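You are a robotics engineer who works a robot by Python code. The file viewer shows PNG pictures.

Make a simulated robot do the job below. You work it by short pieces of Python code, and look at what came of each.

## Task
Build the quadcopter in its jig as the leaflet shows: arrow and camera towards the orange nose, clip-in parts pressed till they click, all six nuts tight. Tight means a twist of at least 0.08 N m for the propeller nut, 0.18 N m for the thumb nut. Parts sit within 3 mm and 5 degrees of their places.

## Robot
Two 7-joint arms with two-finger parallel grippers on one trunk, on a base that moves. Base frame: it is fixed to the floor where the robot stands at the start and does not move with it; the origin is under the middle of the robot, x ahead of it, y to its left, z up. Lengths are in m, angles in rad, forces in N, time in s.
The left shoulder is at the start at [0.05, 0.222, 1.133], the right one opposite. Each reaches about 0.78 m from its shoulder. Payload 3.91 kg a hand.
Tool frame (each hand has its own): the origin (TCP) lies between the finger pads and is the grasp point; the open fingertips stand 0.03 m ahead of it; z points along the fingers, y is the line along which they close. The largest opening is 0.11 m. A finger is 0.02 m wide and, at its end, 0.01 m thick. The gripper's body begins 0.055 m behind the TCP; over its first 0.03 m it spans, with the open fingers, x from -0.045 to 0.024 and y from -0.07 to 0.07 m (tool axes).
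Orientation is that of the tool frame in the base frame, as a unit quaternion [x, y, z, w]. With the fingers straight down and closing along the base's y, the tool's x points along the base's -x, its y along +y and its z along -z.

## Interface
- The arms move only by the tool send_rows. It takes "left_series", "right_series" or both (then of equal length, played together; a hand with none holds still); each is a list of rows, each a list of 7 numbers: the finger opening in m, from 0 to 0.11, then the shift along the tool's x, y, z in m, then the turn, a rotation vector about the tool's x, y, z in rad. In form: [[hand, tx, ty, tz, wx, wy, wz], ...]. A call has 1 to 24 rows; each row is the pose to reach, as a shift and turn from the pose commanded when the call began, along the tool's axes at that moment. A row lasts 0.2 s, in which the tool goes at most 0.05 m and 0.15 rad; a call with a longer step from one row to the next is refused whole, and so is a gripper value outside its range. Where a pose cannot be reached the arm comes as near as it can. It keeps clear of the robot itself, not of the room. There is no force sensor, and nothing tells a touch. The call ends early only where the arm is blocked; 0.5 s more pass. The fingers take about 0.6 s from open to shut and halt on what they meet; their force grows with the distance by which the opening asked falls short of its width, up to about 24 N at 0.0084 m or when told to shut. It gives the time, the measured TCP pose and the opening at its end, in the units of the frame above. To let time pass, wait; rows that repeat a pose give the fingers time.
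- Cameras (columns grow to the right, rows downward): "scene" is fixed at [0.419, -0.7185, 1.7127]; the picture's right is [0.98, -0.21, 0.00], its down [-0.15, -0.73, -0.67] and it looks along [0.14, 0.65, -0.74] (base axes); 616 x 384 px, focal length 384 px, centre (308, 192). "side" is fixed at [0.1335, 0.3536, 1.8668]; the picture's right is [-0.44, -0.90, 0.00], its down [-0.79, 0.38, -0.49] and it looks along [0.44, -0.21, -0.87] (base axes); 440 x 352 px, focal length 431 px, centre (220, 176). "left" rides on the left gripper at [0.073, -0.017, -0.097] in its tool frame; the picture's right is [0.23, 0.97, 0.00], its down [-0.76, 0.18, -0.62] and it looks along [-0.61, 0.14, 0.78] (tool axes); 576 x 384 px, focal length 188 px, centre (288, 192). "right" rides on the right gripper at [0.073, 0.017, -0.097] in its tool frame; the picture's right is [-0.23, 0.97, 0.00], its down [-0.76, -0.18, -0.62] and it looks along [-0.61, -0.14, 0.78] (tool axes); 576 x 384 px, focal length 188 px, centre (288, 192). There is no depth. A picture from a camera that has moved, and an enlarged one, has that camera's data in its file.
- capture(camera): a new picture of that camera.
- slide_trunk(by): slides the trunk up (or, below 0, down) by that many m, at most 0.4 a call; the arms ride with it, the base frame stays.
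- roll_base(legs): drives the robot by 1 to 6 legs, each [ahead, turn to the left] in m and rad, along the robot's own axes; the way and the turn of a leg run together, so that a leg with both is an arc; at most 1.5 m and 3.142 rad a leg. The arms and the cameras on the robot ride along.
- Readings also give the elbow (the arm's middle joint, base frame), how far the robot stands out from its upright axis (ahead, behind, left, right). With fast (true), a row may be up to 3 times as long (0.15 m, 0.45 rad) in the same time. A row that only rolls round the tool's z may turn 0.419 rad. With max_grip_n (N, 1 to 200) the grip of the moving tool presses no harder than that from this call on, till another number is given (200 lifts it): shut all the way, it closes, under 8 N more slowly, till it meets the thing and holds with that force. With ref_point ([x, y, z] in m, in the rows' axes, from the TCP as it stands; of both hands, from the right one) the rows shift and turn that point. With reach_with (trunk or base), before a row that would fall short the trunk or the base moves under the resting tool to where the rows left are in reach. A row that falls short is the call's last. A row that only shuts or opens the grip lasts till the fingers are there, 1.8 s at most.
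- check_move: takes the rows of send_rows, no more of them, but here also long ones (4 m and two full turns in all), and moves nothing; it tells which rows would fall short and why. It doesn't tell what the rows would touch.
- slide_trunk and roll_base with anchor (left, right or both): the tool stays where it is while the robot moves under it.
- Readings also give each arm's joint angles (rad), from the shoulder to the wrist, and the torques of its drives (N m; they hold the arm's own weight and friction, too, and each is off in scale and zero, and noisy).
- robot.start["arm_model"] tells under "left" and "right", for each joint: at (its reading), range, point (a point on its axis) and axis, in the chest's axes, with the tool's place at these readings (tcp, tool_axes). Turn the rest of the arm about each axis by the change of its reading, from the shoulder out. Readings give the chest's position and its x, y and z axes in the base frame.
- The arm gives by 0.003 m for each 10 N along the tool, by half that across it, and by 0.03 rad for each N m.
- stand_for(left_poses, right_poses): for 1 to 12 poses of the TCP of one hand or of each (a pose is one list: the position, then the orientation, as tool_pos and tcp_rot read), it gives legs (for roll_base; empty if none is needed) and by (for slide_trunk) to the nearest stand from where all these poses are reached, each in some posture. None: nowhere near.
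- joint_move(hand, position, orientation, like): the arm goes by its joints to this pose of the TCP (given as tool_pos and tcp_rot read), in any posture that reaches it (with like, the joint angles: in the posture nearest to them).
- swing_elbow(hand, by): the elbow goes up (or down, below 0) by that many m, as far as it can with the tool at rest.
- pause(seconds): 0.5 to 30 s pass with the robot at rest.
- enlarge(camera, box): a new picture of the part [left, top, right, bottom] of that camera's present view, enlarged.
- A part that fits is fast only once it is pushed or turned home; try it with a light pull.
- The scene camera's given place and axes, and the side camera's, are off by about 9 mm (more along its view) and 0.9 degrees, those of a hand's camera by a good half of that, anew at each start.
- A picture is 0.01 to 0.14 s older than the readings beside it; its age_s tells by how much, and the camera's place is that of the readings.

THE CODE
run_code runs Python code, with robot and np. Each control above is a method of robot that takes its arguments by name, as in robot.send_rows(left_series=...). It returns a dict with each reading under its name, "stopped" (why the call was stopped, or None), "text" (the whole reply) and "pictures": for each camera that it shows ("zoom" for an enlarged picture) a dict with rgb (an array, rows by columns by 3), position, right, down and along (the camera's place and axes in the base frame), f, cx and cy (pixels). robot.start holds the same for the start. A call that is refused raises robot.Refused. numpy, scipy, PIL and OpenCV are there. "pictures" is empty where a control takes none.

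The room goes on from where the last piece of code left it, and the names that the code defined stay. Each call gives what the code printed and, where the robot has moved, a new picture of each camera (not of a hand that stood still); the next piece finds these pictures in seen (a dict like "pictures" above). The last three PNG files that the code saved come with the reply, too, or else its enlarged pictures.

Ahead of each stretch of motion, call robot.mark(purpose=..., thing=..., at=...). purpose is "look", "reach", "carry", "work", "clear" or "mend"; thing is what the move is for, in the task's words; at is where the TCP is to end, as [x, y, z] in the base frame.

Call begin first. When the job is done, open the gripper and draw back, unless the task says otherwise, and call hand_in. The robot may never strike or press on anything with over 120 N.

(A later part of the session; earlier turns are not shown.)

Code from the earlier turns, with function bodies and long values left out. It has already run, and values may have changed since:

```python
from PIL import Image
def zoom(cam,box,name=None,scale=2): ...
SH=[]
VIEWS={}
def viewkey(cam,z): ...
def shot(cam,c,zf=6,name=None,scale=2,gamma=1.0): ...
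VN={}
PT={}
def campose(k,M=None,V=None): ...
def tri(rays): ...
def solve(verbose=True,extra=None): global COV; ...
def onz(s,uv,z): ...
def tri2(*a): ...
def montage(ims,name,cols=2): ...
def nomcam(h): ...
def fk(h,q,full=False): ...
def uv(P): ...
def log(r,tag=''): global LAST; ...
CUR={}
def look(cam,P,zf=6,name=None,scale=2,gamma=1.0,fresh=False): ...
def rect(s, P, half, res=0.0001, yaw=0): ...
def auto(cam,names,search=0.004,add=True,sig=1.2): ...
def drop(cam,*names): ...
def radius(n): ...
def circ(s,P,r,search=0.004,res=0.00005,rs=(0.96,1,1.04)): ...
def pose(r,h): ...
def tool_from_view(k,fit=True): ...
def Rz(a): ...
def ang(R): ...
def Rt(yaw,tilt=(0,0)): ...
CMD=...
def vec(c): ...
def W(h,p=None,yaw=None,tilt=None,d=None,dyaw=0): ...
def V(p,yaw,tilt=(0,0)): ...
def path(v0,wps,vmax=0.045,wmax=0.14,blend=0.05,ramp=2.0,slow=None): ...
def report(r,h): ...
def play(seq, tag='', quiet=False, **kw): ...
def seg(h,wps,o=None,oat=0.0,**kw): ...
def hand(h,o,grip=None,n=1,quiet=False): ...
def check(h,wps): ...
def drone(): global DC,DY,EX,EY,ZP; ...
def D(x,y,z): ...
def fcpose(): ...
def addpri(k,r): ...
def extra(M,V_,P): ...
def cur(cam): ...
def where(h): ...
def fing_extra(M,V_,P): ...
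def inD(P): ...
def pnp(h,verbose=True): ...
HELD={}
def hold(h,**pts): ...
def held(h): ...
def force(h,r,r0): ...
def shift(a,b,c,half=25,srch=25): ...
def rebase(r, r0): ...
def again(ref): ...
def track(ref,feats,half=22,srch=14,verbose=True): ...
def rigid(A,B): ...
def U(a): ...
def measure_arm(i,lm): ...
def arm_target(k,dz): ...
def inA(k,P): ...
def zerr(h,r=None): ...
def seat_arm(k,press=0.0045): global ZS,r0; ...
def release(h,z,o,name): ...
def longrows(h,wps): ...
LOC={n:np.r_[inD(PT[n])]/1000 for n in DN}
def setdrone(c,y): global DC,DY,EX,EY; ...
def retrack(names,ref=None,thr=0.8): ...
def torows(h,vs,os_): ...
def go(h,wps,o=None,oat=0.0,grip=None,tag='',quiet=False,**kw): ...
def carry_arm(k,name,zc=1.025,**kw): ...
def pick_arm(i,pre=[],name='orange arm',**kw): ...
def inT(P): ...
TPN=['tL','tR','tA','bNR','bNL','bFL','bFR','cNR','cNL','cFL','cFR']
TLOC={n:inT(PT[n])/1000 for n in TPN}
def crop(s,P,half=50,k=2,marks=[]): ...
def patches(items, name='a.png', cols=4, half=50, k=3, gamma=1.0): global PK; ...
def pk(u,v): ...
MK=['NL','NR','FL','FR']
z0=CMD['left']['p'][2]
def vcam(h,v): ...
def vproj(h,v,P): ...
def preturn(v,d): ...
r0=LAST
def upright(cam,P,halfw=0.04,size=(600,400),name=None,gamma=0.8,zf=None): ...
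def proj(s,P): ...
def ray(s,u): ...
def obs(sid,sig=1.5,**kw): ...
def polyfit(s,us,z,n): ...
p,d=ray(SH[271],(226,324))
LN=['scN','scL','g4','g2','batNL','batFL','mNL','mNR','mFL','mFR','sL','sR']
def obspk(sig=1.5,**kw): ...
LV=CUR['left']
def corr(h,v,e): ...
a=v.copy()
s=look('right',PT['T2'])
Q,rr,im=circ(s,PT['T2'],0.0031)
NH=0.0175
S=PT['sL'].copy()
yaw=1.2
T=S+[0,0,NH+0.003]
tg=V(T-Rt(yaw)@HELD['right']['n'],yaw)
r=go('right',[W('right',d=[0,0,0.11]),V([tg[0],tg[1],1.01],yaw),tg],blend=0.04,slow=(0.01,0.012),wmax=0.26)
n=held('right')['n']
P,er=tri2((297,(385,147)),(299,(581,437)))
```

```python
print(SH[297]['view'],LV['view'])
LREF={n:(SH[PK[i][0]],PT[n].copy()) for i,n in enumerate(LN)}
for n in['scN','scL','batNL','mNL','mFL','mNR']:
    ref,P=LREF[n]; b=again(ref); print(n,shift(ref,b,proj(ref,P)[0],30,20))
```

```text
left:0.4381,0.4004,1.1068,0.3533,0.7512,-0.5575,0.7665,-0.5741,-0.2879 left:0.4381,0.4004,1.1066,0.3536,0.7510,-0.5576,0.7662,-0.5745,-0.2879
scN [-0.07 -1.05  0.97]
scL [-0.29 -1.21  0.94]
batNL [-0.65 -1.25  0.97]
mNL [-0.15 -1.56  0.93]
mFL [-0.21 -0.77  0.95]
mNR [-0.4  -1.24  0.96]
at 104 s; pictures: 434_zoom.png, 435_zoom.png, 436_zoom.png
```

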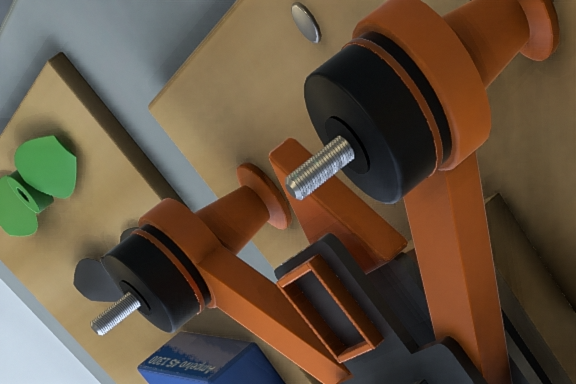

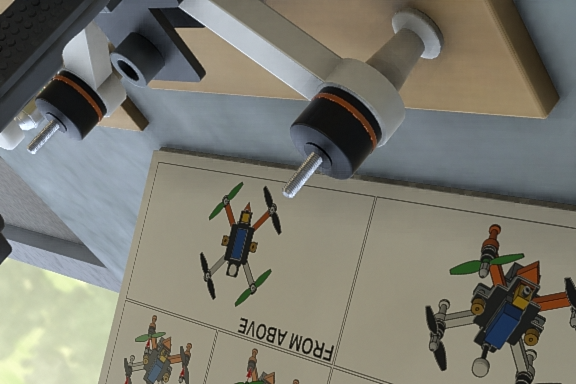

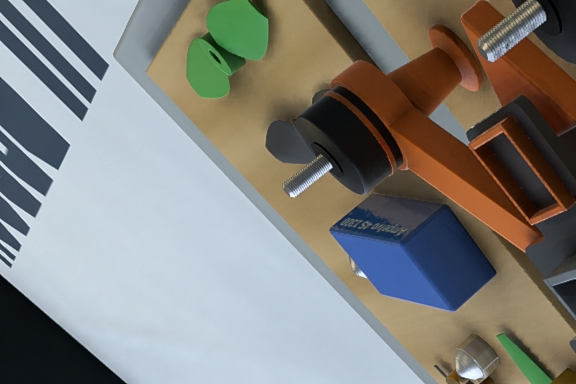

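```python
_vk=viewkey
def viewkey(cam,z):
    k=_vk(cam,z)
    if cam=='left' and k not in VN and np.linalg.norm(VIEWS[k][1]-VIEWS[LV['view']][1])<0.003: VN[k]=VN[LV['view']].copy()
    return k
VN[SH[297]['view']]=VN[LV['view']].copy(); CUR.pop('left'); cur('left')
print('stud',proj(SH[297],PT['sL']),'nut',proj(SH[297],n))
P,er=tri2((297,(385,147)),(299,(581,437))); print(inD(P),er)
N=(P+n)/2; d=PT['sL']-N; print(d)
r0=LAST; z0=CMD['right']['p'][2]; gap=N[2]-NH-PT['sL'][2]; print('gap',gap)
a=W('right',d=[d[0],d[1],-0.001]); b=a.copy(); b[2]=z0-gap-0.003
r=go('right',[a,b],vmax=0.003,blend=0.001); force('right',r,r0)
upright('left',S+[0,0,0.004],0.035,(800,640),'a.png')
```

```text
Traceback (most recent call last):
  File "code74", line 8, in <module>
    print('stud',proj(SH[297],PT['sL']),'nut',proj(SH[297],n))
                                              ~~~~^^^^^^^^^^^
  File "code65", line 16, in proj
    p,R=campose(s['view']); R=R@s.get('Rv',np.eye(3)); q=(np.atleast_2d(P)-p)@R
                                                          ~~~~~~~~~~~~~~~~^~
numpy._core._exceptions._UFuncNoLoopError: ufunc 'subtract' did not contain a loop with signature matching types (dtype('<U3'), dtype('float64')) -> None
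at 104 s; pictures: none, as the robot has not moved
```

```python
nn=held('right')['n']
print('stud',proj(SH[297],PT['sL']),'nut',proj(SH[297],nn))
P,er=tri2((297,(385,147)),(299,(581,437))); print(inD(P),inD(nn),er)
N=(P+nn)/2; d=PT['sL']-N; print(d)
r0=LAST; z0=CMD['right']['p'][2]; gap=N[2]-NH-PT['sL'][2]; print('gap',gap)
a=W('right',d=[d[0],d[1],-0.001]); b=a.copy(); b[2]=z0-gap-0.003
r=go('right',[a,b],vmax=0.003,blend=0.001); force('right',r,r0)
upright('left',S+[0,0,0.004],0.035,(800,640),'a.png')
```

```text
stud [[402.7823 361.0401]] nut [[388.5718 152.6888]]
[ 0.98 60.59 49.16] [ 0.93 60.87 48.95] [4.5 1.7]
[-0.0009 -0.0009 -0.0202]
gap 0.0026559472200801126
right t 105.0 cmd [0.5971 0.0607 0.959 ] yaw 1.200 open 0.0237 chest z 1.1574 stopped None
   err mm [ 1.7 -1.3  0.8] fk [ 0.7  0.4 -1. ] | mrad [ 0.5  2.8 -9. ] fk [ 0.7  3.7 -7.8]
   q [1.6, 0.593, -1.639, 1.742, -1.552, 1.515, -2.813] tq [12.69, -1.08, 7.82, -2.21, -0.23, 0.0, 0.12]
   push by hand N [ 0.6  0.5 -1.4] dtq [-0.59 -0.11 -0.16 -0.19 -0.11 -0.08 -0.04]
shot 308 left a.png
at 105 s; pictures: scene, right, side, a.png
```

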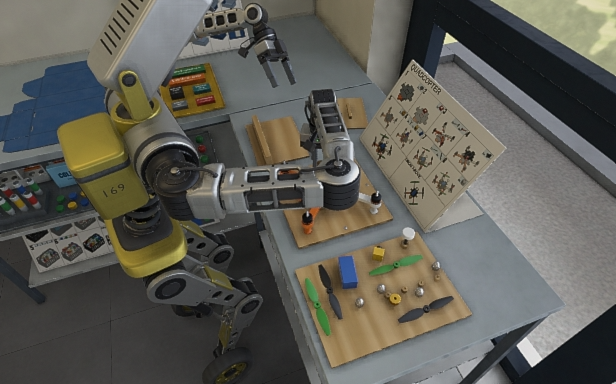

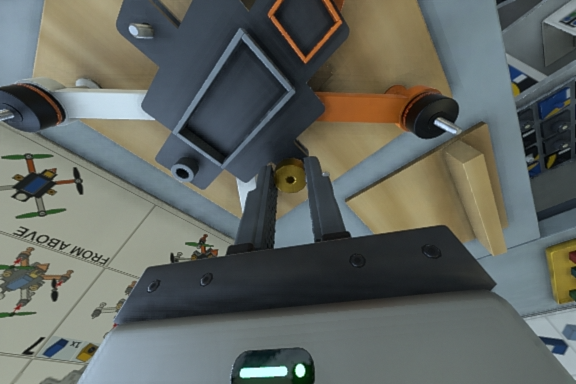

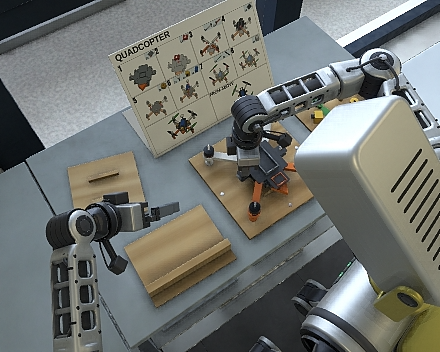

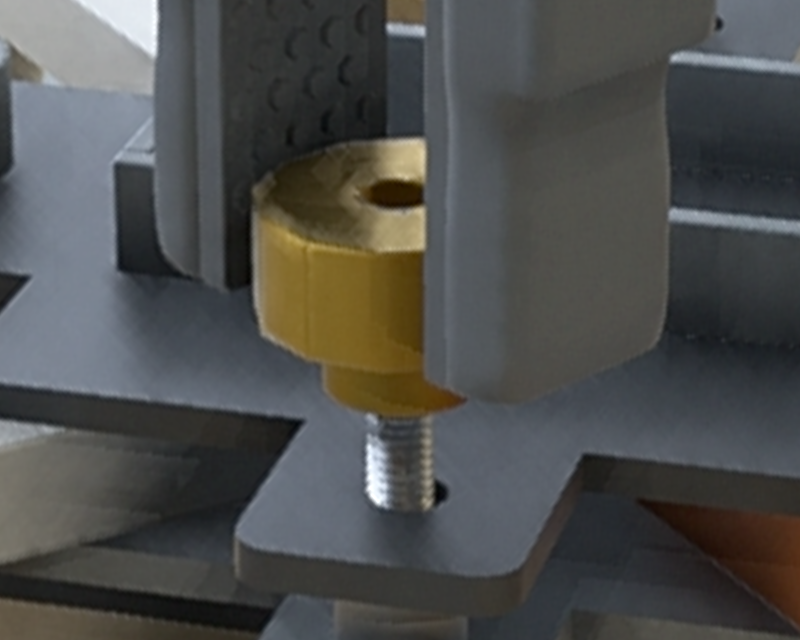

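```python
r=go('right',[W('right',d=[0,0,-0.002])],vmax=0.003); force('right',r,r0)
s=upright('left',S+[0,0,0.004],0.035,(800,640)); print(shift(SH[308],s,(340,370),30),shift(SH[308],s,(560,380),30),shift(SH[308],s,(260,540),30))
s['im'].resize((500,400)).save('a.png')
```

```text
right t 105.7 cmd [0.5971 0.0607 0.957 ] yaw 1.200 open 0.0237 chest z 1.1574 stopped None
   err mm [0.1 0.6 0.8] fk [0.2 0.8 0.6] | mrad [ 3.3  2.2 -9. ] fk [ 2.1  1.8 -7.6]
   q [1.599, 0.593, -1.639, 1.745, -1.555, 1.513, -2.81] tq [12.9, -1.34, 7.61, -1.67, -0.16, 0.03, 0.19]
   push by hand N [-0.   0.3 -1.2] dtq [-0.38 -0.37 -0.37  0.35 -0.04 -0.05  0.03]
[ 6.57 20.04  0.87] [25.     11.      0.6033] [ 0.2  -0.14  0.99]
at 106 s; pictures: scene, side, a.png
```

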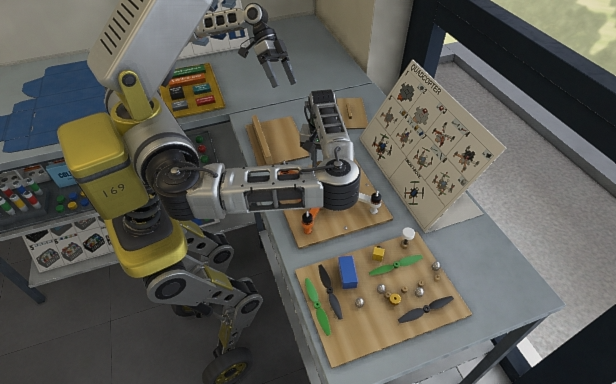

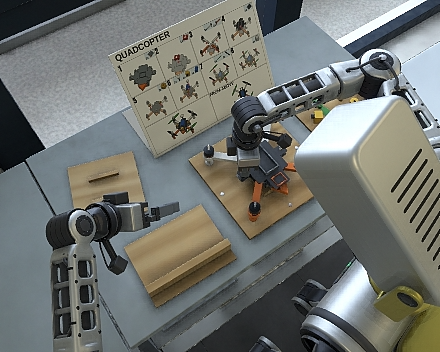

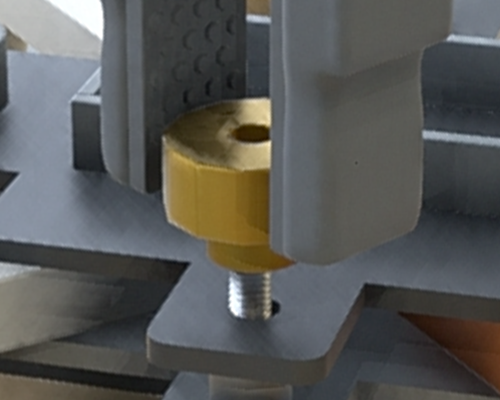

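```python
s0=s
r=go('right',[W('right',d=[0,0,-0.003])],vmax=0.003); force('right',r,r0)
s=upright('left',S+[0,0,0.004],0.035,(800,640)); print(shift(s0,s,(346,390),30,40),shift(s0,s,(450,405),30,40),shift(s0,s,(260,540),30))
s['im'].resize((500,400)).save('a.png')
```

```text
right t 106.4 cmd [0.5971 0.0607 0.954 ] yaw 1.200 open 0.0237 chest z 1.1574 stopped None
   err mm [0.6 0.4 2.4] fk [-0.2  1.   0.3] | mrad [ 0.5  2.8 -9. ] fk [ 1.8  3.7 -7.5]
   q [1.593, 0.592, -1.642, 1.744, -1.559, 1.508, -2.81] tq [12.69, -1.22, 7.73, -2.2, -0.17, -0.02, 0.13]
   push by hand N [ 0.3  0.6 -1.5] dtq [-0.59 -0.25 -0.25 -0.18 -0.05 -0.1  -0.03]
[-1.01 24.3   0.92] [-0.48 24.47  0.97] [-0.16 -0.05  0.99]
at 106 s; pictures: scene, side, a.png
```

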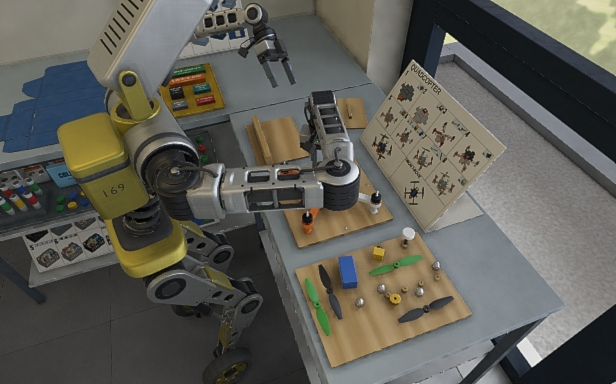

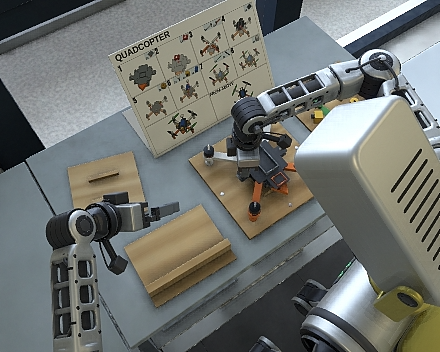

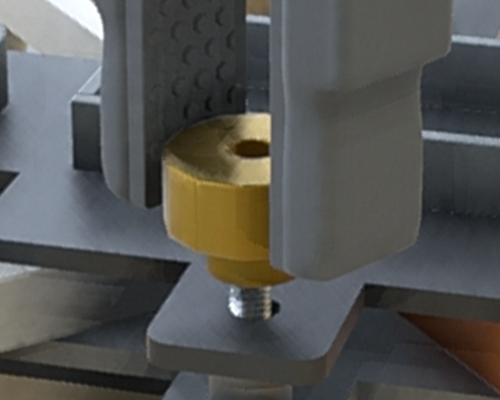

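```python
s0=s
r=go('right',[W('right',d=[0,0,-0.0035])],vmax=0.003); force('right',r,r0)
s=upright('left',S+[0,0,0.004],0.035,(800,640)); print(shift(s0,s,(346,414),30,45),shift(s0,s,(450,429),30,45),shift(s0,s,(260,540),30))
s['im'].resize((500,400)).save('a.png')
```

```text
right t 107.2 cmd [0.5971 0.0607 0.9505] yaw 1.200 open 0.0237 chest z 1.1575 stopped None
   err mm [-0.4  0.1  3.3] fk [0.7 1.1 2.1] | mrad [ 2.8 -0.5 -6.2] fk [ 3.2 -1.2 -6.9]
   q [1.59, 0.593, -1.644, 1.745, -1.567, 1.503, -2.81] tq [11.75, -0.16, 6.73, -2.23, 0.08, 0.37, 0.08]
   push by hand N [-0.8 -1.6 -3. ] dtq [-1.53  0.81 -1.25 -0.21  0.2   0.29 -0.08]
[-5.13 26.82  0.96] [-3.97 25.91  0.88] [ 0.65 -3.    0.97]
at 107 s; pictures: scene, side, a.png
```

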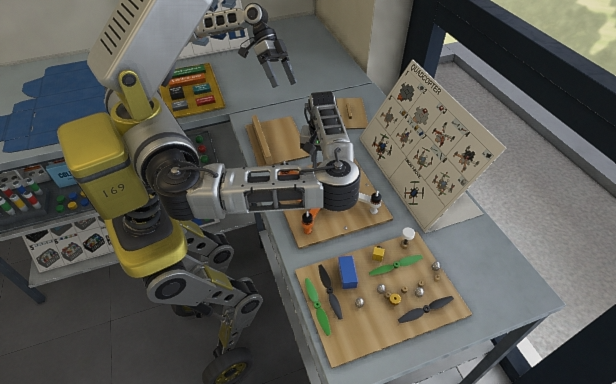

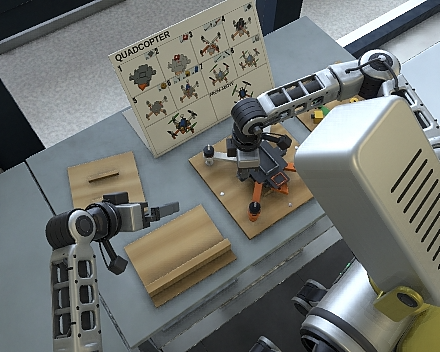

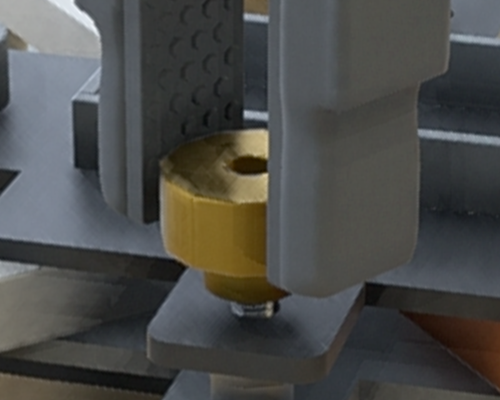

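```python
def twist(h,dyaw,dz=0,off=None,step=0.41,o=None,grip=None,quiet=False):
    c=CMD[h]; off=np.zeros(3) if off is None else np.r_[off[:2],0]
    ax=c['p']+Rt(c['yaw'])@off; S_=abs(dyaw)/step; n=max(1,int(np.ceil(S_+0.8))); 
    w=np.ones(n); 
    if n>2: w[0]=w[-1]=0.6
    f=np.cumsum(w)/w.sum(); vs=[V(ax-Rt(c['yaw']+t*dyaw)@off+[0,0,t*dz],c['yaw']+t*dyaw,c['tilt']) for t in f]
    kw={'_long':True,'fast':True}
    if grip: kw['max_grip_n']=grip
    return play({h:(vs,[c['o'] if o is None else o]*n)},'twist',quiet,**kw)
robot.mark(purpose='work',thing='thumb nut',at=list(CMD['right']['p']-[0,0,0.002]))
s0=s; OFF=HELD['right']['n']
r=twist('right',-np.pi,-0.001,OFF); force('right',r,r0)
s=upright('left',S+[0,0,0.004],0.035,(800,640)); print(shift(s0,s,(370,455),30,45),shift(s0,s,(260,540),30))
s['im'].save('a.png')
```

```text
right t 109.4 cmd [0.5977 0.0618 0.9495] yaw -1.942 open 0.0237 chest z 1.1608 stopped None
   err mm [-0.2  1.2  3. ] fk [0.2 1.1 3.1] | mrad [ 1.1 -1.7 -6.2] fk [ 3.4 -1.2 -4.6]
   q [1.576, 0.588, -1.637, 1.738, -1.578, 1.504, 0.328] tq [11.0, -0.01, 6.27, -1.8, -0.13, 0.28, 0.21]
   push by hand N [ 0.  -1.2 -5.2] dtq [-2.28  0.96 -1.71  0.22 -0.01  0.2   0.05]
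[-3.9   5.79  0.97] [-1.59  2.03  0.98]
at 109 s; pictures: scene, right, side, a.png
```

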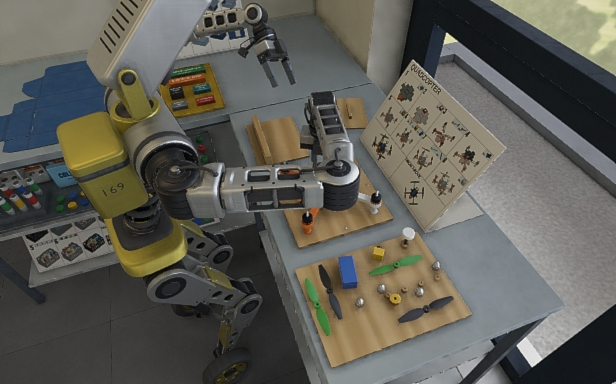

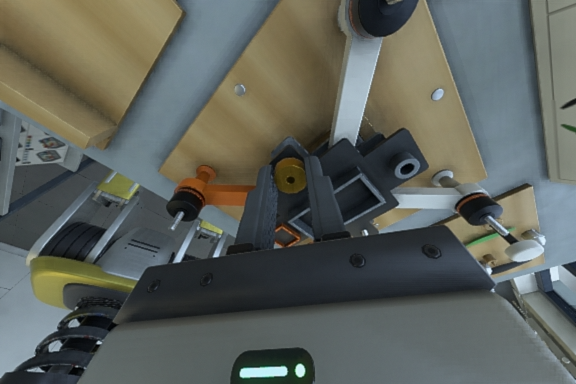

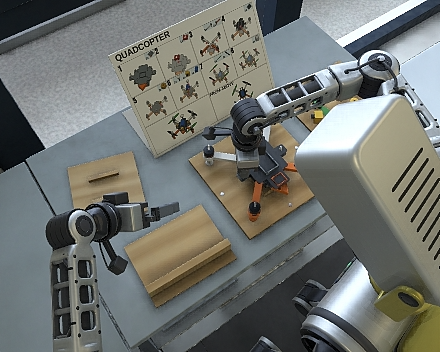

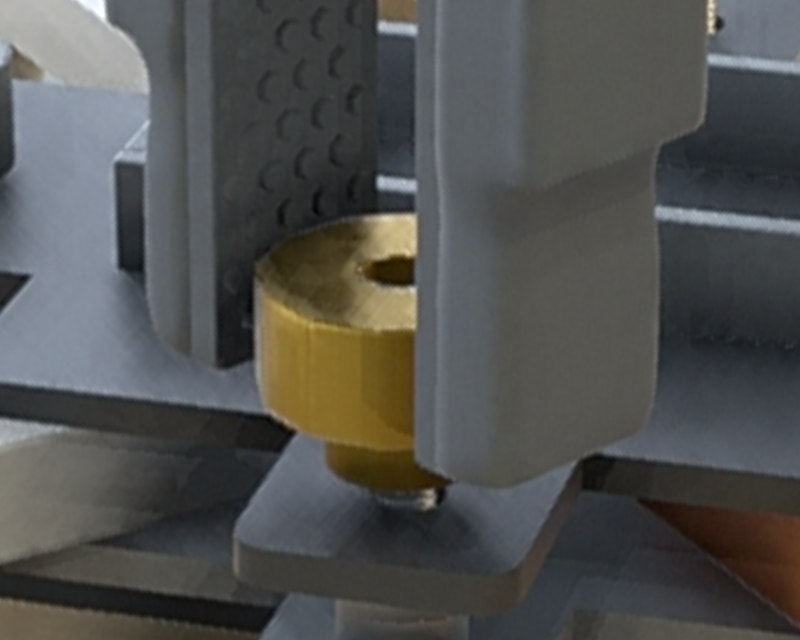

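```python
s0=s
r=twist('right',-(5.76-np.pi),0.0,OFF); force('right',r,r0)
s=upright('left',S+[0,0,0.004],0.035,(800,640)); print(shift(s0,s,(370,470),25,45),shift(s0,s,(260,540),30))
s['im'].save('a.png')
```

```text
right t 111.4 cmd [0.5974 0.0606 0.9495] yaw -4.560 open 0.0237 chest z 1.1604 stopped None
   err mm [1.3 0.6 2.3] fk [0.5 1.  3.1] | mrad [-2.6 -3.  -8. ] fk [ 1.  -4.3 -7.5]
   q [1.559, 0.592, -1.614, 1.742, -1.593, 1.522, 2.95] tq [11.45, -0.65, 6.79, -1.86, -0.21, 0.29, 0.16]
   push by hand N [ 0.2 -1.  -3.9] dtq [-1.83  0.32 -1.19  0.16 -0.09  0.21  0.  ]
[-10.97   2.91   0.92] [-1.11  0.6   0.96]
at 111 s; pictures: scene, right, side, a.png
```

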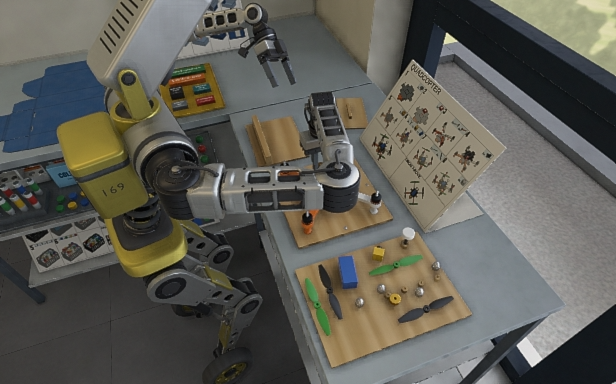

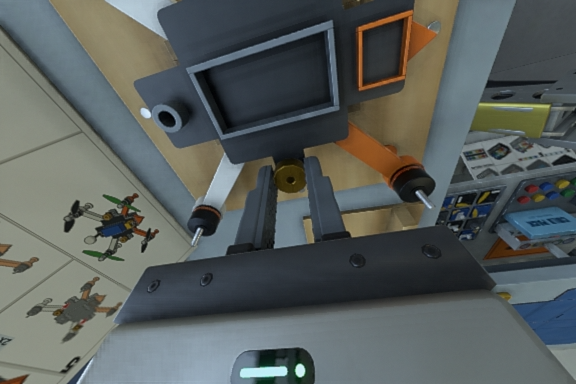

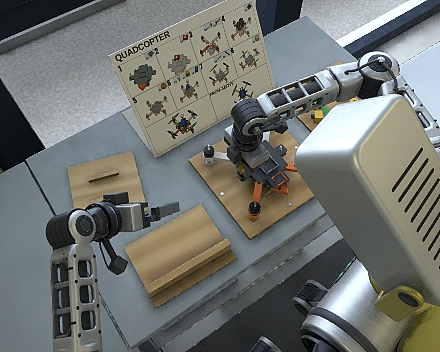

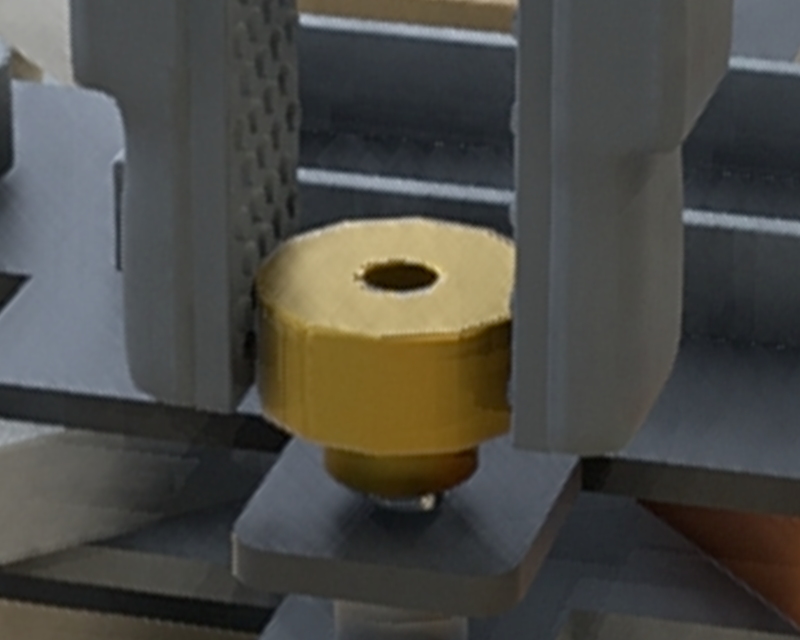

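```python
def zon(s,u,axis):
    p,d=ray(s,u); t=((np.array(axis)-p)[:2]@d[:2])/(d[:2]@d[:2]); return (p+t*d)[2]
print('nut top above plate',zon(s,(400,276),PT['sL'])-ZP-0.0157)
def unwind(h,ax,z,dyaw,o,step=0.43):
    c=CMD[h]; v0=vec(c); n=int(np.ceil(abs(dyaw)/step+0.8)); w=np.ones(n); w[0]=w[-1]=0.6; f=np.cumsum(w)/w.sum()
    v1=V([ax[0],ax[1],z],c['yaw']+dyaw,c['tilt'])
    return play({h:([v0]+[v0+(v1-v0)*t for t in f],[o]*(n+1))},'unwind',True,_long=True,fast=True)
AX=np.array([0.5977,0.0614])
def stroke(ax,z,ang_=5.76,o=0.033,grip=14,dz=-0.001,back=None):
    unwind('right',ax,z,ang_ if back is None else back,o); r1=hand('right',0.0,grip=grip,quiet=True)
    print('regrip open',r1['right_opening'],'q7',r1['right_joint angles'][6],'tq7',r1['right_joint torques'][6])
    r=twist('right',-ang_,dz); force('right',r,r0); return r
r=stroke(AX,0.9497)
s=upright('left',S+[0,0,0.004],0.035,(800,640),'a.png')
```

```text
nut top above plate 0.021234157508907607
regrip open 0.0248 q7 -2.813 tq7 0.16
right t 119.7 cmd [0.5977 0.0614 0.9487] yaw -4.560 open 0.0247 chest z 1.1633 stopped None
   err mm [1.7 0.7 0.8] fk [1.1 1.  0.4] | mrad [ 0.2 -2.8 -5.1] fk [ 0.7  0.3 -3.2]
   q [1.557, 0.588, -1.632, 1.735, -1.593, 1.504, 2.943] tq [13.39, -0.42, 7.62, -1.73, -0.26, 0.09, 0.17]
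   push by hand N [ 0.6 -0.2 -0.5] dtq [ 0.11  0.55 -0.36  0.29 -0.14  0.01  0.01]
shot 320 left a.png
at 120 s; pictures: scene, side, a.png
```

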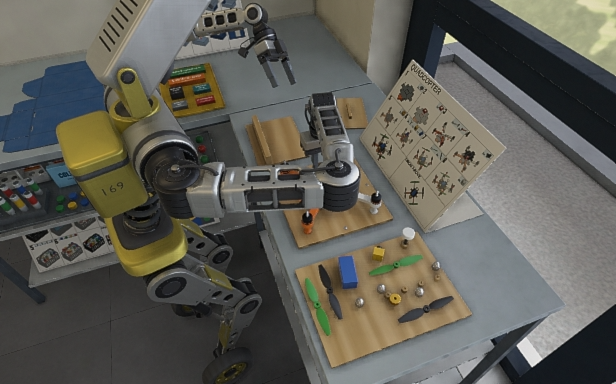

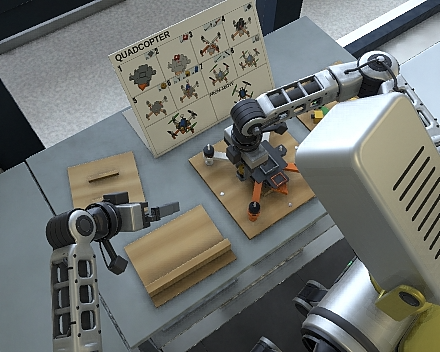

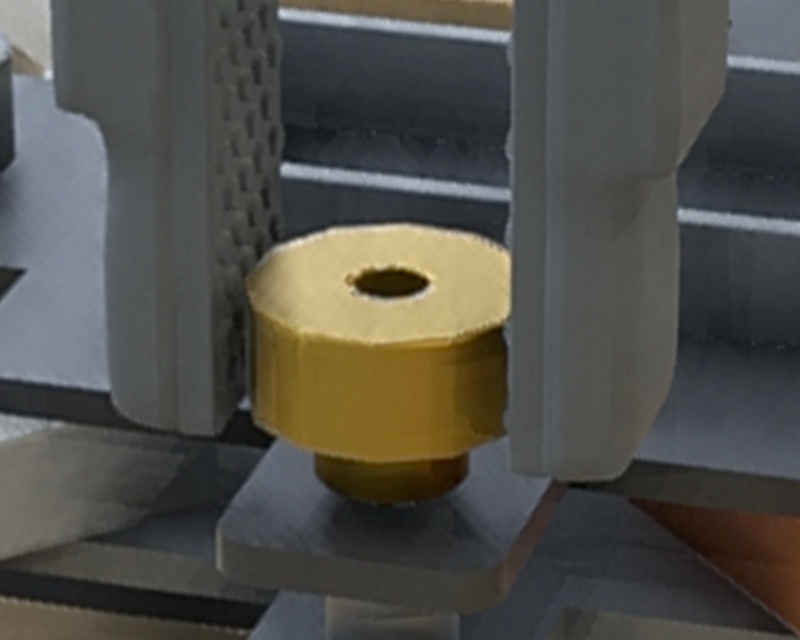

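```python
AX=np.array([0.5970,0.0613])
r=stroke(AX,0.9489)
s=upright('left',S+[0,0,0.004],0.035,(800,640),'a.png')
```

```text
regrip open 0.0252 q7 -2.817 tq7 0.16
right t 127.7 cmd [0.597  0.0613 0.9479] yaw -4.560 open 0.0251 chest z 1.1579 stopped None
   err mm [ 1.1 -0.6  1.1] fk [ 1.7 -0.4  0.4] | mrad [ 1.3  1.5 -2.3] fk [ 0.8  2.  -6.4]
   q [1.576, 0.592, -1.641, 1.74, -1.576, 1.503, 2.946] tq [12.91, -1.37, 7.98, -2.39, -0.25, 0.03, 0.19]
   push by hand N [ 0.7  0.4 -0.9] dtq [-0.37 -0.4   0.   -0.37 -0.13 -0.05  0.03]
shot 322 left a.png
at 128 s; pictures: scene, side, a.png
```

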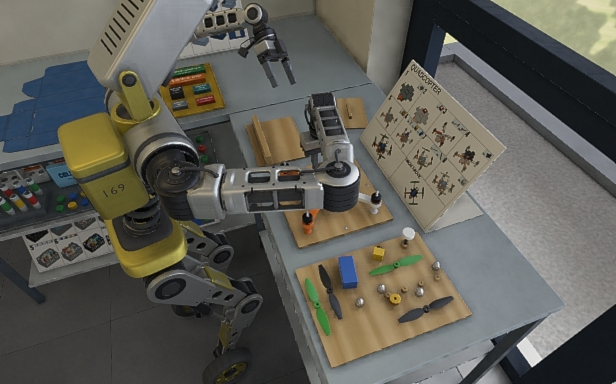

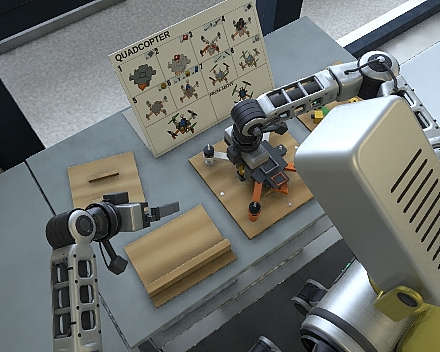

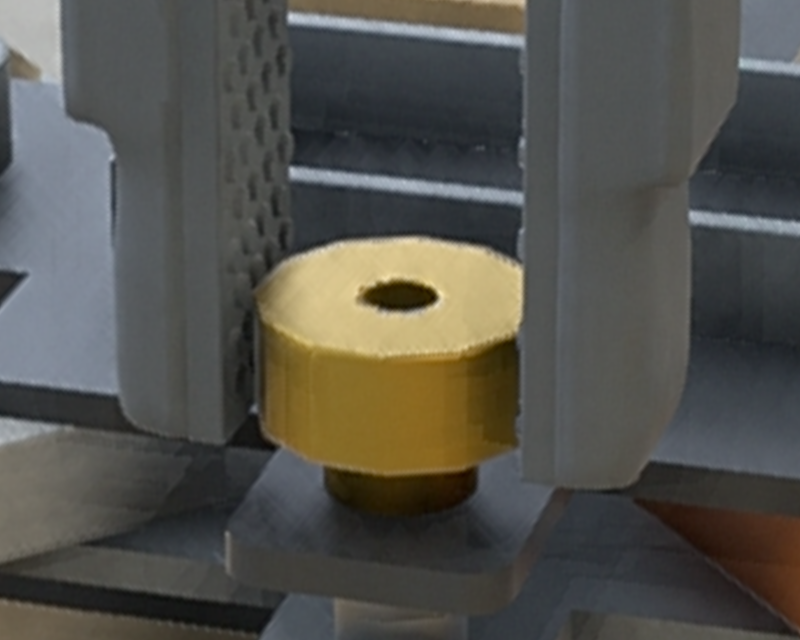

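```python
r=stroke(AX,0.9481)
s=upright('left',S+[0,0,0.004],0.035,(800,640)); s['im'].crop((150,200,650,620)).save('a.png')
```

```text
regrip open 0.0238 q7 -2.817 tq7 0.16
right t 135.9 cmd [0.597  0.0613 0.9471] yaw -4.560 open 0.0238 chest z 1.1575 stopped None
   err mm [1.1 0.8 1.3] fk [ 1.3 -0.1  1.3] | mrad [-1.5  1.3 -1. ] fk [-1.3 -1.  -0.1]
   q [1.574, 0.586, -1.637, 1.738, -1.58, 1.508, 2.944] tq [12.43, -0.33, 7.75, -1.77, -0.17, -0.04, 0.2]
   push by hand N [ 0.3  0.4 -1.7] dtq [-0.85  0.64 -0.23  0.25 -0.05 -0.12  0.04]
at 136 s; pictures: scene, side, a.png
```

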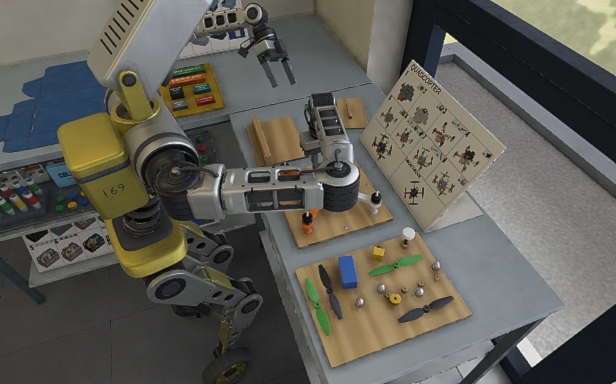

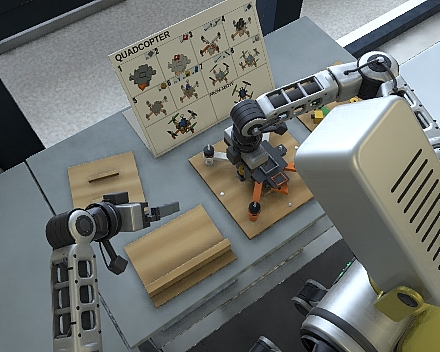

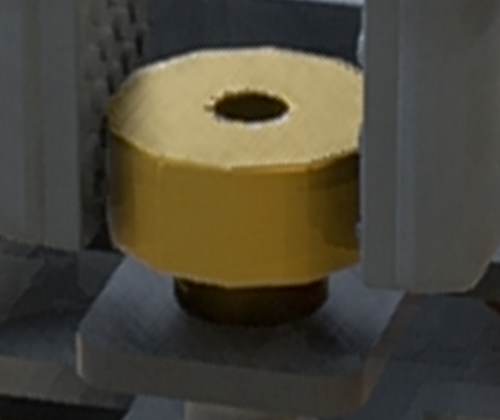

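```python
def nutang(n,zt,rad):
    # angle of the held nut's corners in the tool frame, from the hand camera
    cur('right'); p,R=tool_from_view(CUR['right']['view']); P=p+R@[0,0,zt]
    s=look('right',P); a=rect(s,P,rad*1.35,0.0001,CMD['right']['yaw']); s['im']=s['raw']=None
    return Image.fromarray((255*(a/255.)**0.7).astype(np.uint8))
def creep(total,step,lim,zt,rad,n=12,base=0.18):
    ims=[]; done=0
    while done<total-1e-6:
        d=min(step,total-done); r=twist('right',-d,0,quiet=True); done+=d
        t=r['right_joint torques'][6]; print('turned %.2f q7 %.3f tq7 %.2f open %.4f'%(done,r['right_joint angles'][6],t,r['right_opening']))
        ims.append(nutang(n,zt,rad).resize((240,240)))
        if t-base>lim: break
    montage(ims,'b.png',5); return r
unwind('right',AX,0.9472,5.76,0.033); r=hand('right',0.0,grip=14,quiet=True); print(r['right_opening'])
r=twist('right',-3.1,-0.0005)
r=creep(2.66,0.532,0.25,0.0185,0.013)
s=upright('left',S+[0,0,0.004],0.035,(800,640)); s['im'].crop((150,200,650,620)).save('a.png')
```

```text
0.0252
right t 142.7 cmd [0.597  0.0613 0.9467] yaw -1.900 open 0.0253 chest z 1.1644 stopped None
   err mm [1.3 0.4 1.2] fk [2.1 0.9 2. ] | mrad [ 2.3 -3.3 -9. ] fk [ 1.6 -2.  -6.8]
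   q [1.552, 0.588, -1.63, 1.738, -1.6, 1.503, 0.29] tq [12.74, -1.56, 7.67, -1.34, 0.22, -0.01, 0.16]
turned 0.53 q7 0.812 tq7 0.30 open 0.0245
turned 1.06 q7 1.353 tq7 0.02 open 0.0240
turned 1.60 q7 1.883 tq7 0.26 open 0.0252
turned 2.13 q7 2.412 tq7 0.28 open 0.0245
turned 2.66 q7 2.946 tq7 0.07 open 0.0240
at 149 s; pictures: scene, side, b.png, a.png
```

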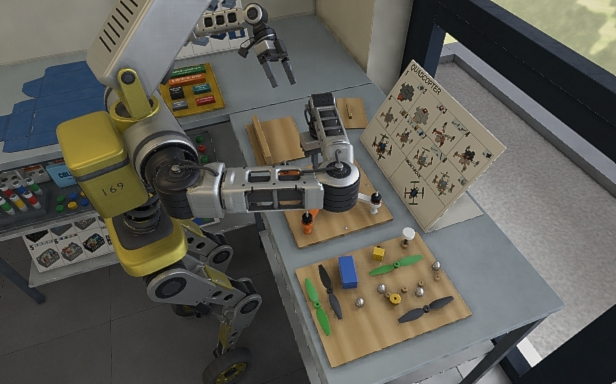

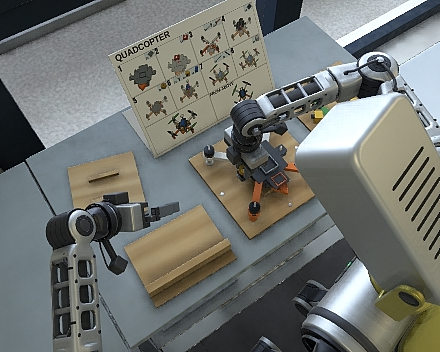

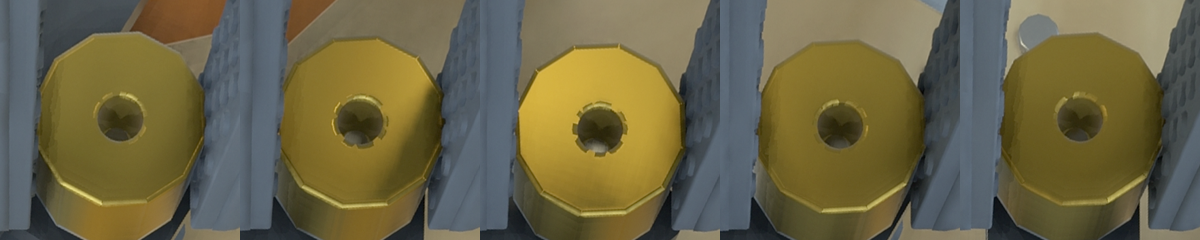

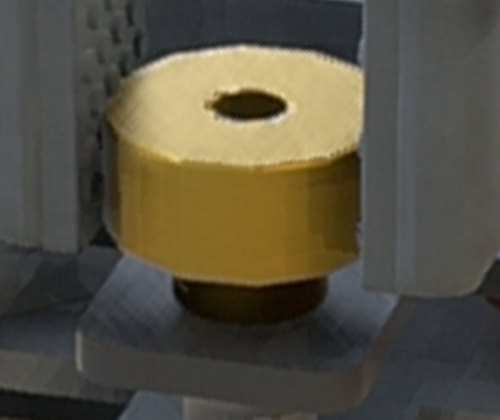

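```python
def slowtwist(a,n=3):
    v=W('right'); vs=[v+np.r_[0,0,0,0,0,-a*(i+1)/n] for i in range(n)]
    r=play({'right':(vs,[CMD['right']['o']]*n)},'slow',True)
    print('q7 %.3f tq7 %.2f open %.4f'%(r['right_joint angles'][6],r['right_joint torques'][6],r['right_opening'])); return r
slowtwist(0.02,2); slowtwist(0.02,2)
Image.new('RGB',(8,8)).save('a.png')
```

```text
q7 2.960 tq7 0.15 open 0.0239
q7 2.985 tq7 0.23 open 0.0235
at 150 s; pictures: scene, side, a.png
```

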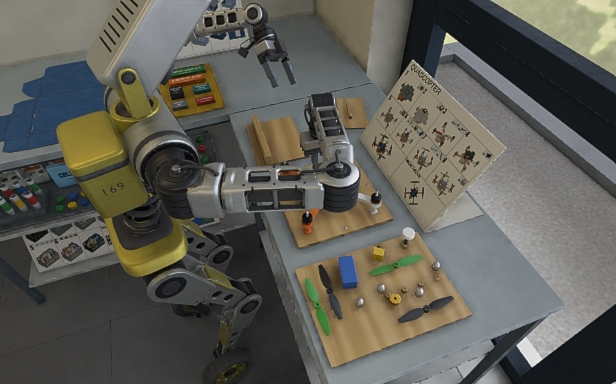

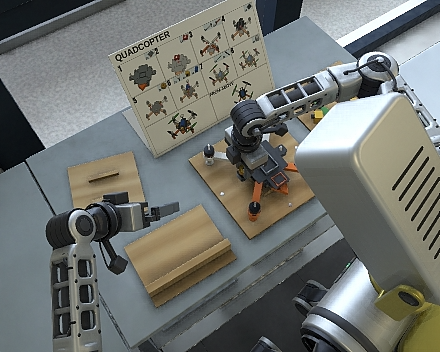

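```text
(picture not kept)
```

```python
unwind('right',AX,0.9472,np.pi/4+0.02,0.033); r=hand('right',0.0,grip=20,quiet=True); print(r['right_opening'],r['right_joint angles'][6],r['right_joint torques'][6])
ims=[nutang(12,0.0185,0.013).resize((300,300))]
for i in range(5):
    r=slowtwist(0.05,3); ims.append(nutang(12,0.0185,0.013).resize((300,300)))
    if r['right_joint torques'][6]>0.55: break
montage(ims,'a.png',3)
```

```text
0.0236 2.187 0.0
q7 2.229 tq7 0.32 open 0.0236
q7 2.269 tq7 0.43 open 0.0236
q7 2.323 tq7 0.45 open 0.0236
q7 2.370 tq7 0.47 open 0.0236
q7 2.419 tq7 0.45 open 0.0238
at 156 s; pictures: scene, right, side, a.png
```

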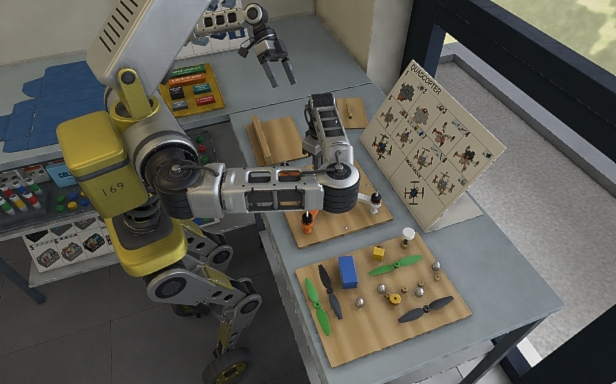

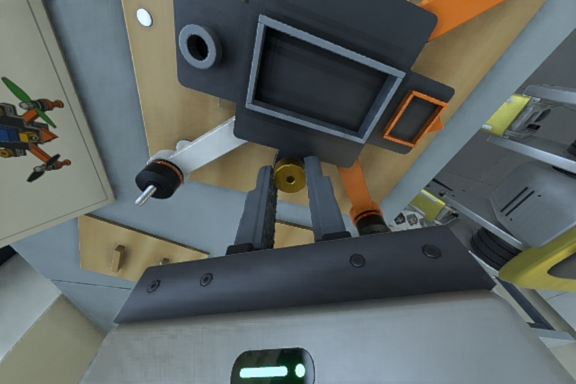

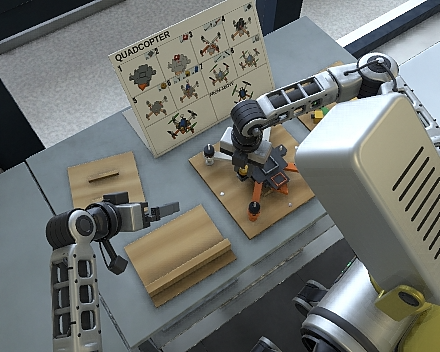

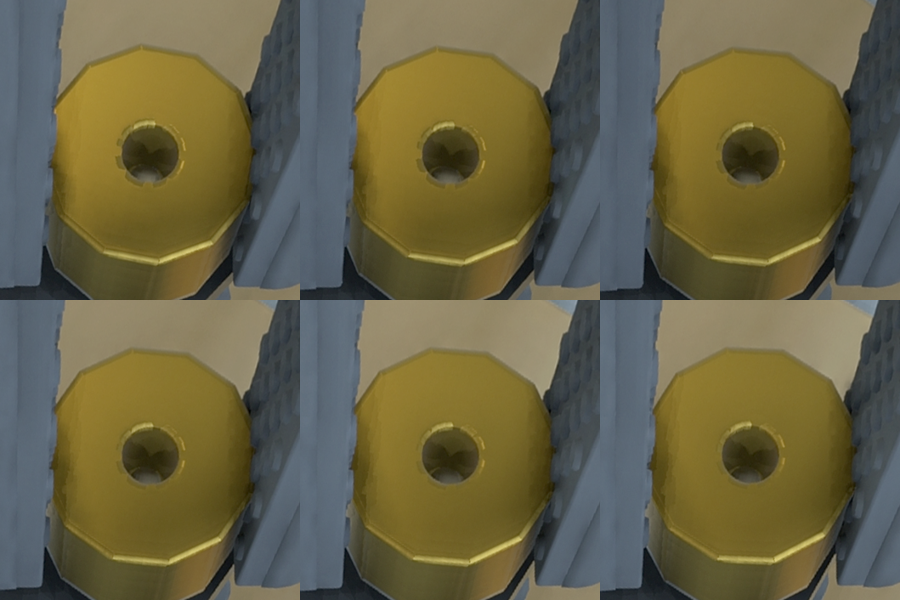

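```python
robot.mark(purpose='clear',thing='thumb nut',at=[0.597,0.061,1.005])
hand('right',0.034,quiet=True)
y=np.radians(40)-np.pi/2; g=np.r_[PT['T1'][:2],0.8952]
robot.mark(purpose='reach',thing='thumb nut',at=list(g))
go('right',[W('right',d=[0,0,0.065]),V([g[0],g[1],0.995],y),V([g[0],g[1],0.915],y)],slow=(0.01,0.015),blend=0.035,wmax=0.26)
ims=auto('right',['T1','G2','K2','K1']); montage(ims,'b.png',6); e=pnp('right')
look('side',D(0,0,0.915),6,'c.png',2,0.75)
```

```text
right t 160.7 cmd [ 0.6865 -0.349   0.915 ] yaw -0.873 open 0.0338 chest z 1.163 stopped None
   err mm [-1.6 -0.9 -0.2] fk [-1.2 -0.5  1. ] | mrad [-1.9  5.3 -1. ] fk [-0.4  4.6 -0.6]
   q [1.361, 1.494, -1.531, 1.515, -1.576, 1.405, -1.874] tq [7.64, 1.38, 7.75, -1.71, -0.25, -0.01, 0.19]
pnp {'T1': 2.0, 'G2': 0.4, 'K2': 14.0}
right true [ 0.6857 -0.3491  0.9153] true-cmd mm/mrad [-0.8 -0.1  0.3 -2.4  3.9  1.1]
shot 353 side c.png
at 161 s; pictures: scene, right, side, b.png, c.png
```

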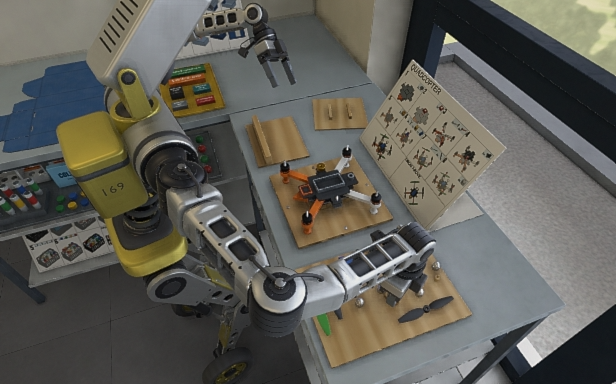

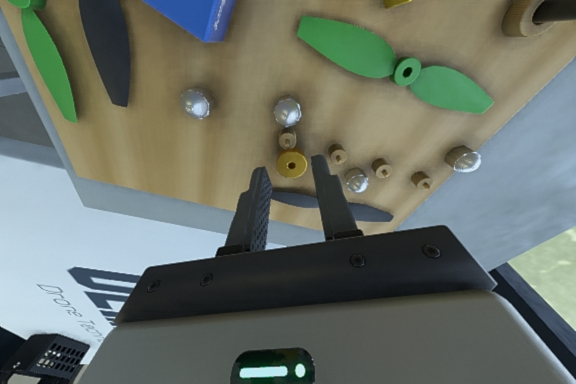

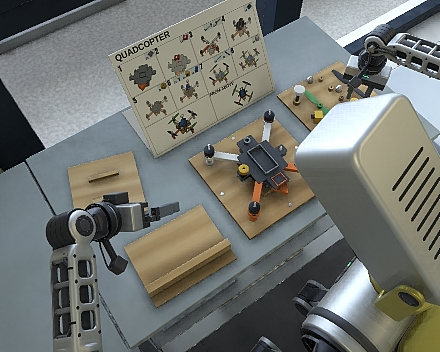

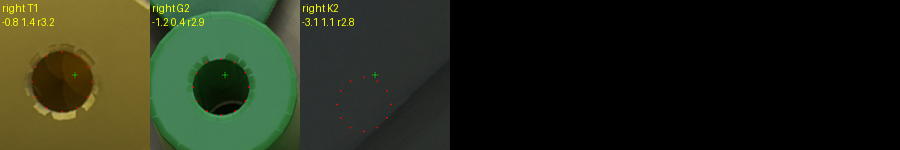

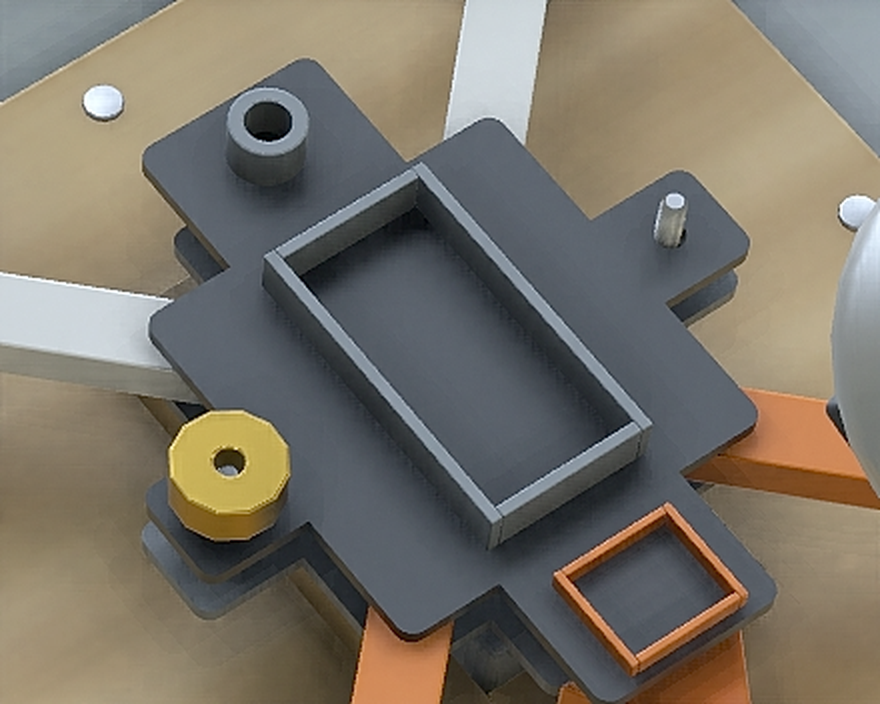

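```python
drop('right','K2'); e=pnp('right')
v=V(g-np.r_[e[:2],0.0006],y); a=v.copy(); a[2]=0.909
go('right',[a,v],vmax=0.012,blend=0.003,quiet=True); hand('right',0.0,grip=14)
ims=auto('right',['G2']); pnp('right'); s=look('right',PT['T1']); Q,rr,im=circ(s,PT['T1'],0.0031); hold('right',n=Q); print(HELD['right'])
REF2=dict(s=SH[274],P={n:PT[n].copy() for n in LOC})
o,b=track(SH[274],{n:REF2['P'][n] for n in['sR','tA','bFL','bFR','bNL','bNR','cFL','cNR','cNL']})
patches([('left',PT['sR']),('side',PT['sR']),('scene',PT['sR'])],'a.png',3,33,4,0.8)
```

```text
pnp {'T1': 0.2, 'G2': 0.2}
right true [ 0.6856 -0.3491  0.9153] true-cmd mm/mrad [-1.  -0.1  0.3 -1.7  4.8 -0.5]
right t 163.0 cmd [ 0.6875 -0.3489  0.8946] yaw -0.873 open 0.0241 chest z 1.163 stopped None
   err mm [-0.8 -0.9  0.1] fk [ 0.4 -0.4  2.6] | mrad [-0.1  4.5 -1. ] fk [0.  1.5 0.6]
   q [1.323, 1.475, -1.548, 1.491, -1.576, 1.347, -1.88] tq [7.85, 1.95, 7.66, -2.02, -0.14, 0.02, 0.16]
pnp {'G2': 0.1}
right true [ 0.6876 -0.3492  0.8965] true-cmd mm/mrad [ 0.2 -0.3  1.9 -1.   3.5  0.2]
{'n': array([ 0.0003, -0.0001,  0.0212])}
   sR [-0.37 -0.72] 0.66;   tA [ 0.31 -1.5 ] 0.94;   bFL [ 0.47 -0.99] 0.95;   bFR [-0.09 -1.1 ] 0.95;   bNL [0.31 0.04] 0.97;   bNR [-0.24 -0.03] 0.97;   cFL [0.21 0.22] 0.95;   cNR [-0.19  0.54] 0.97;   cNL [0.16 0.57] 0.96;
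at 163 s; pictures: scene, right, side, a.png
```

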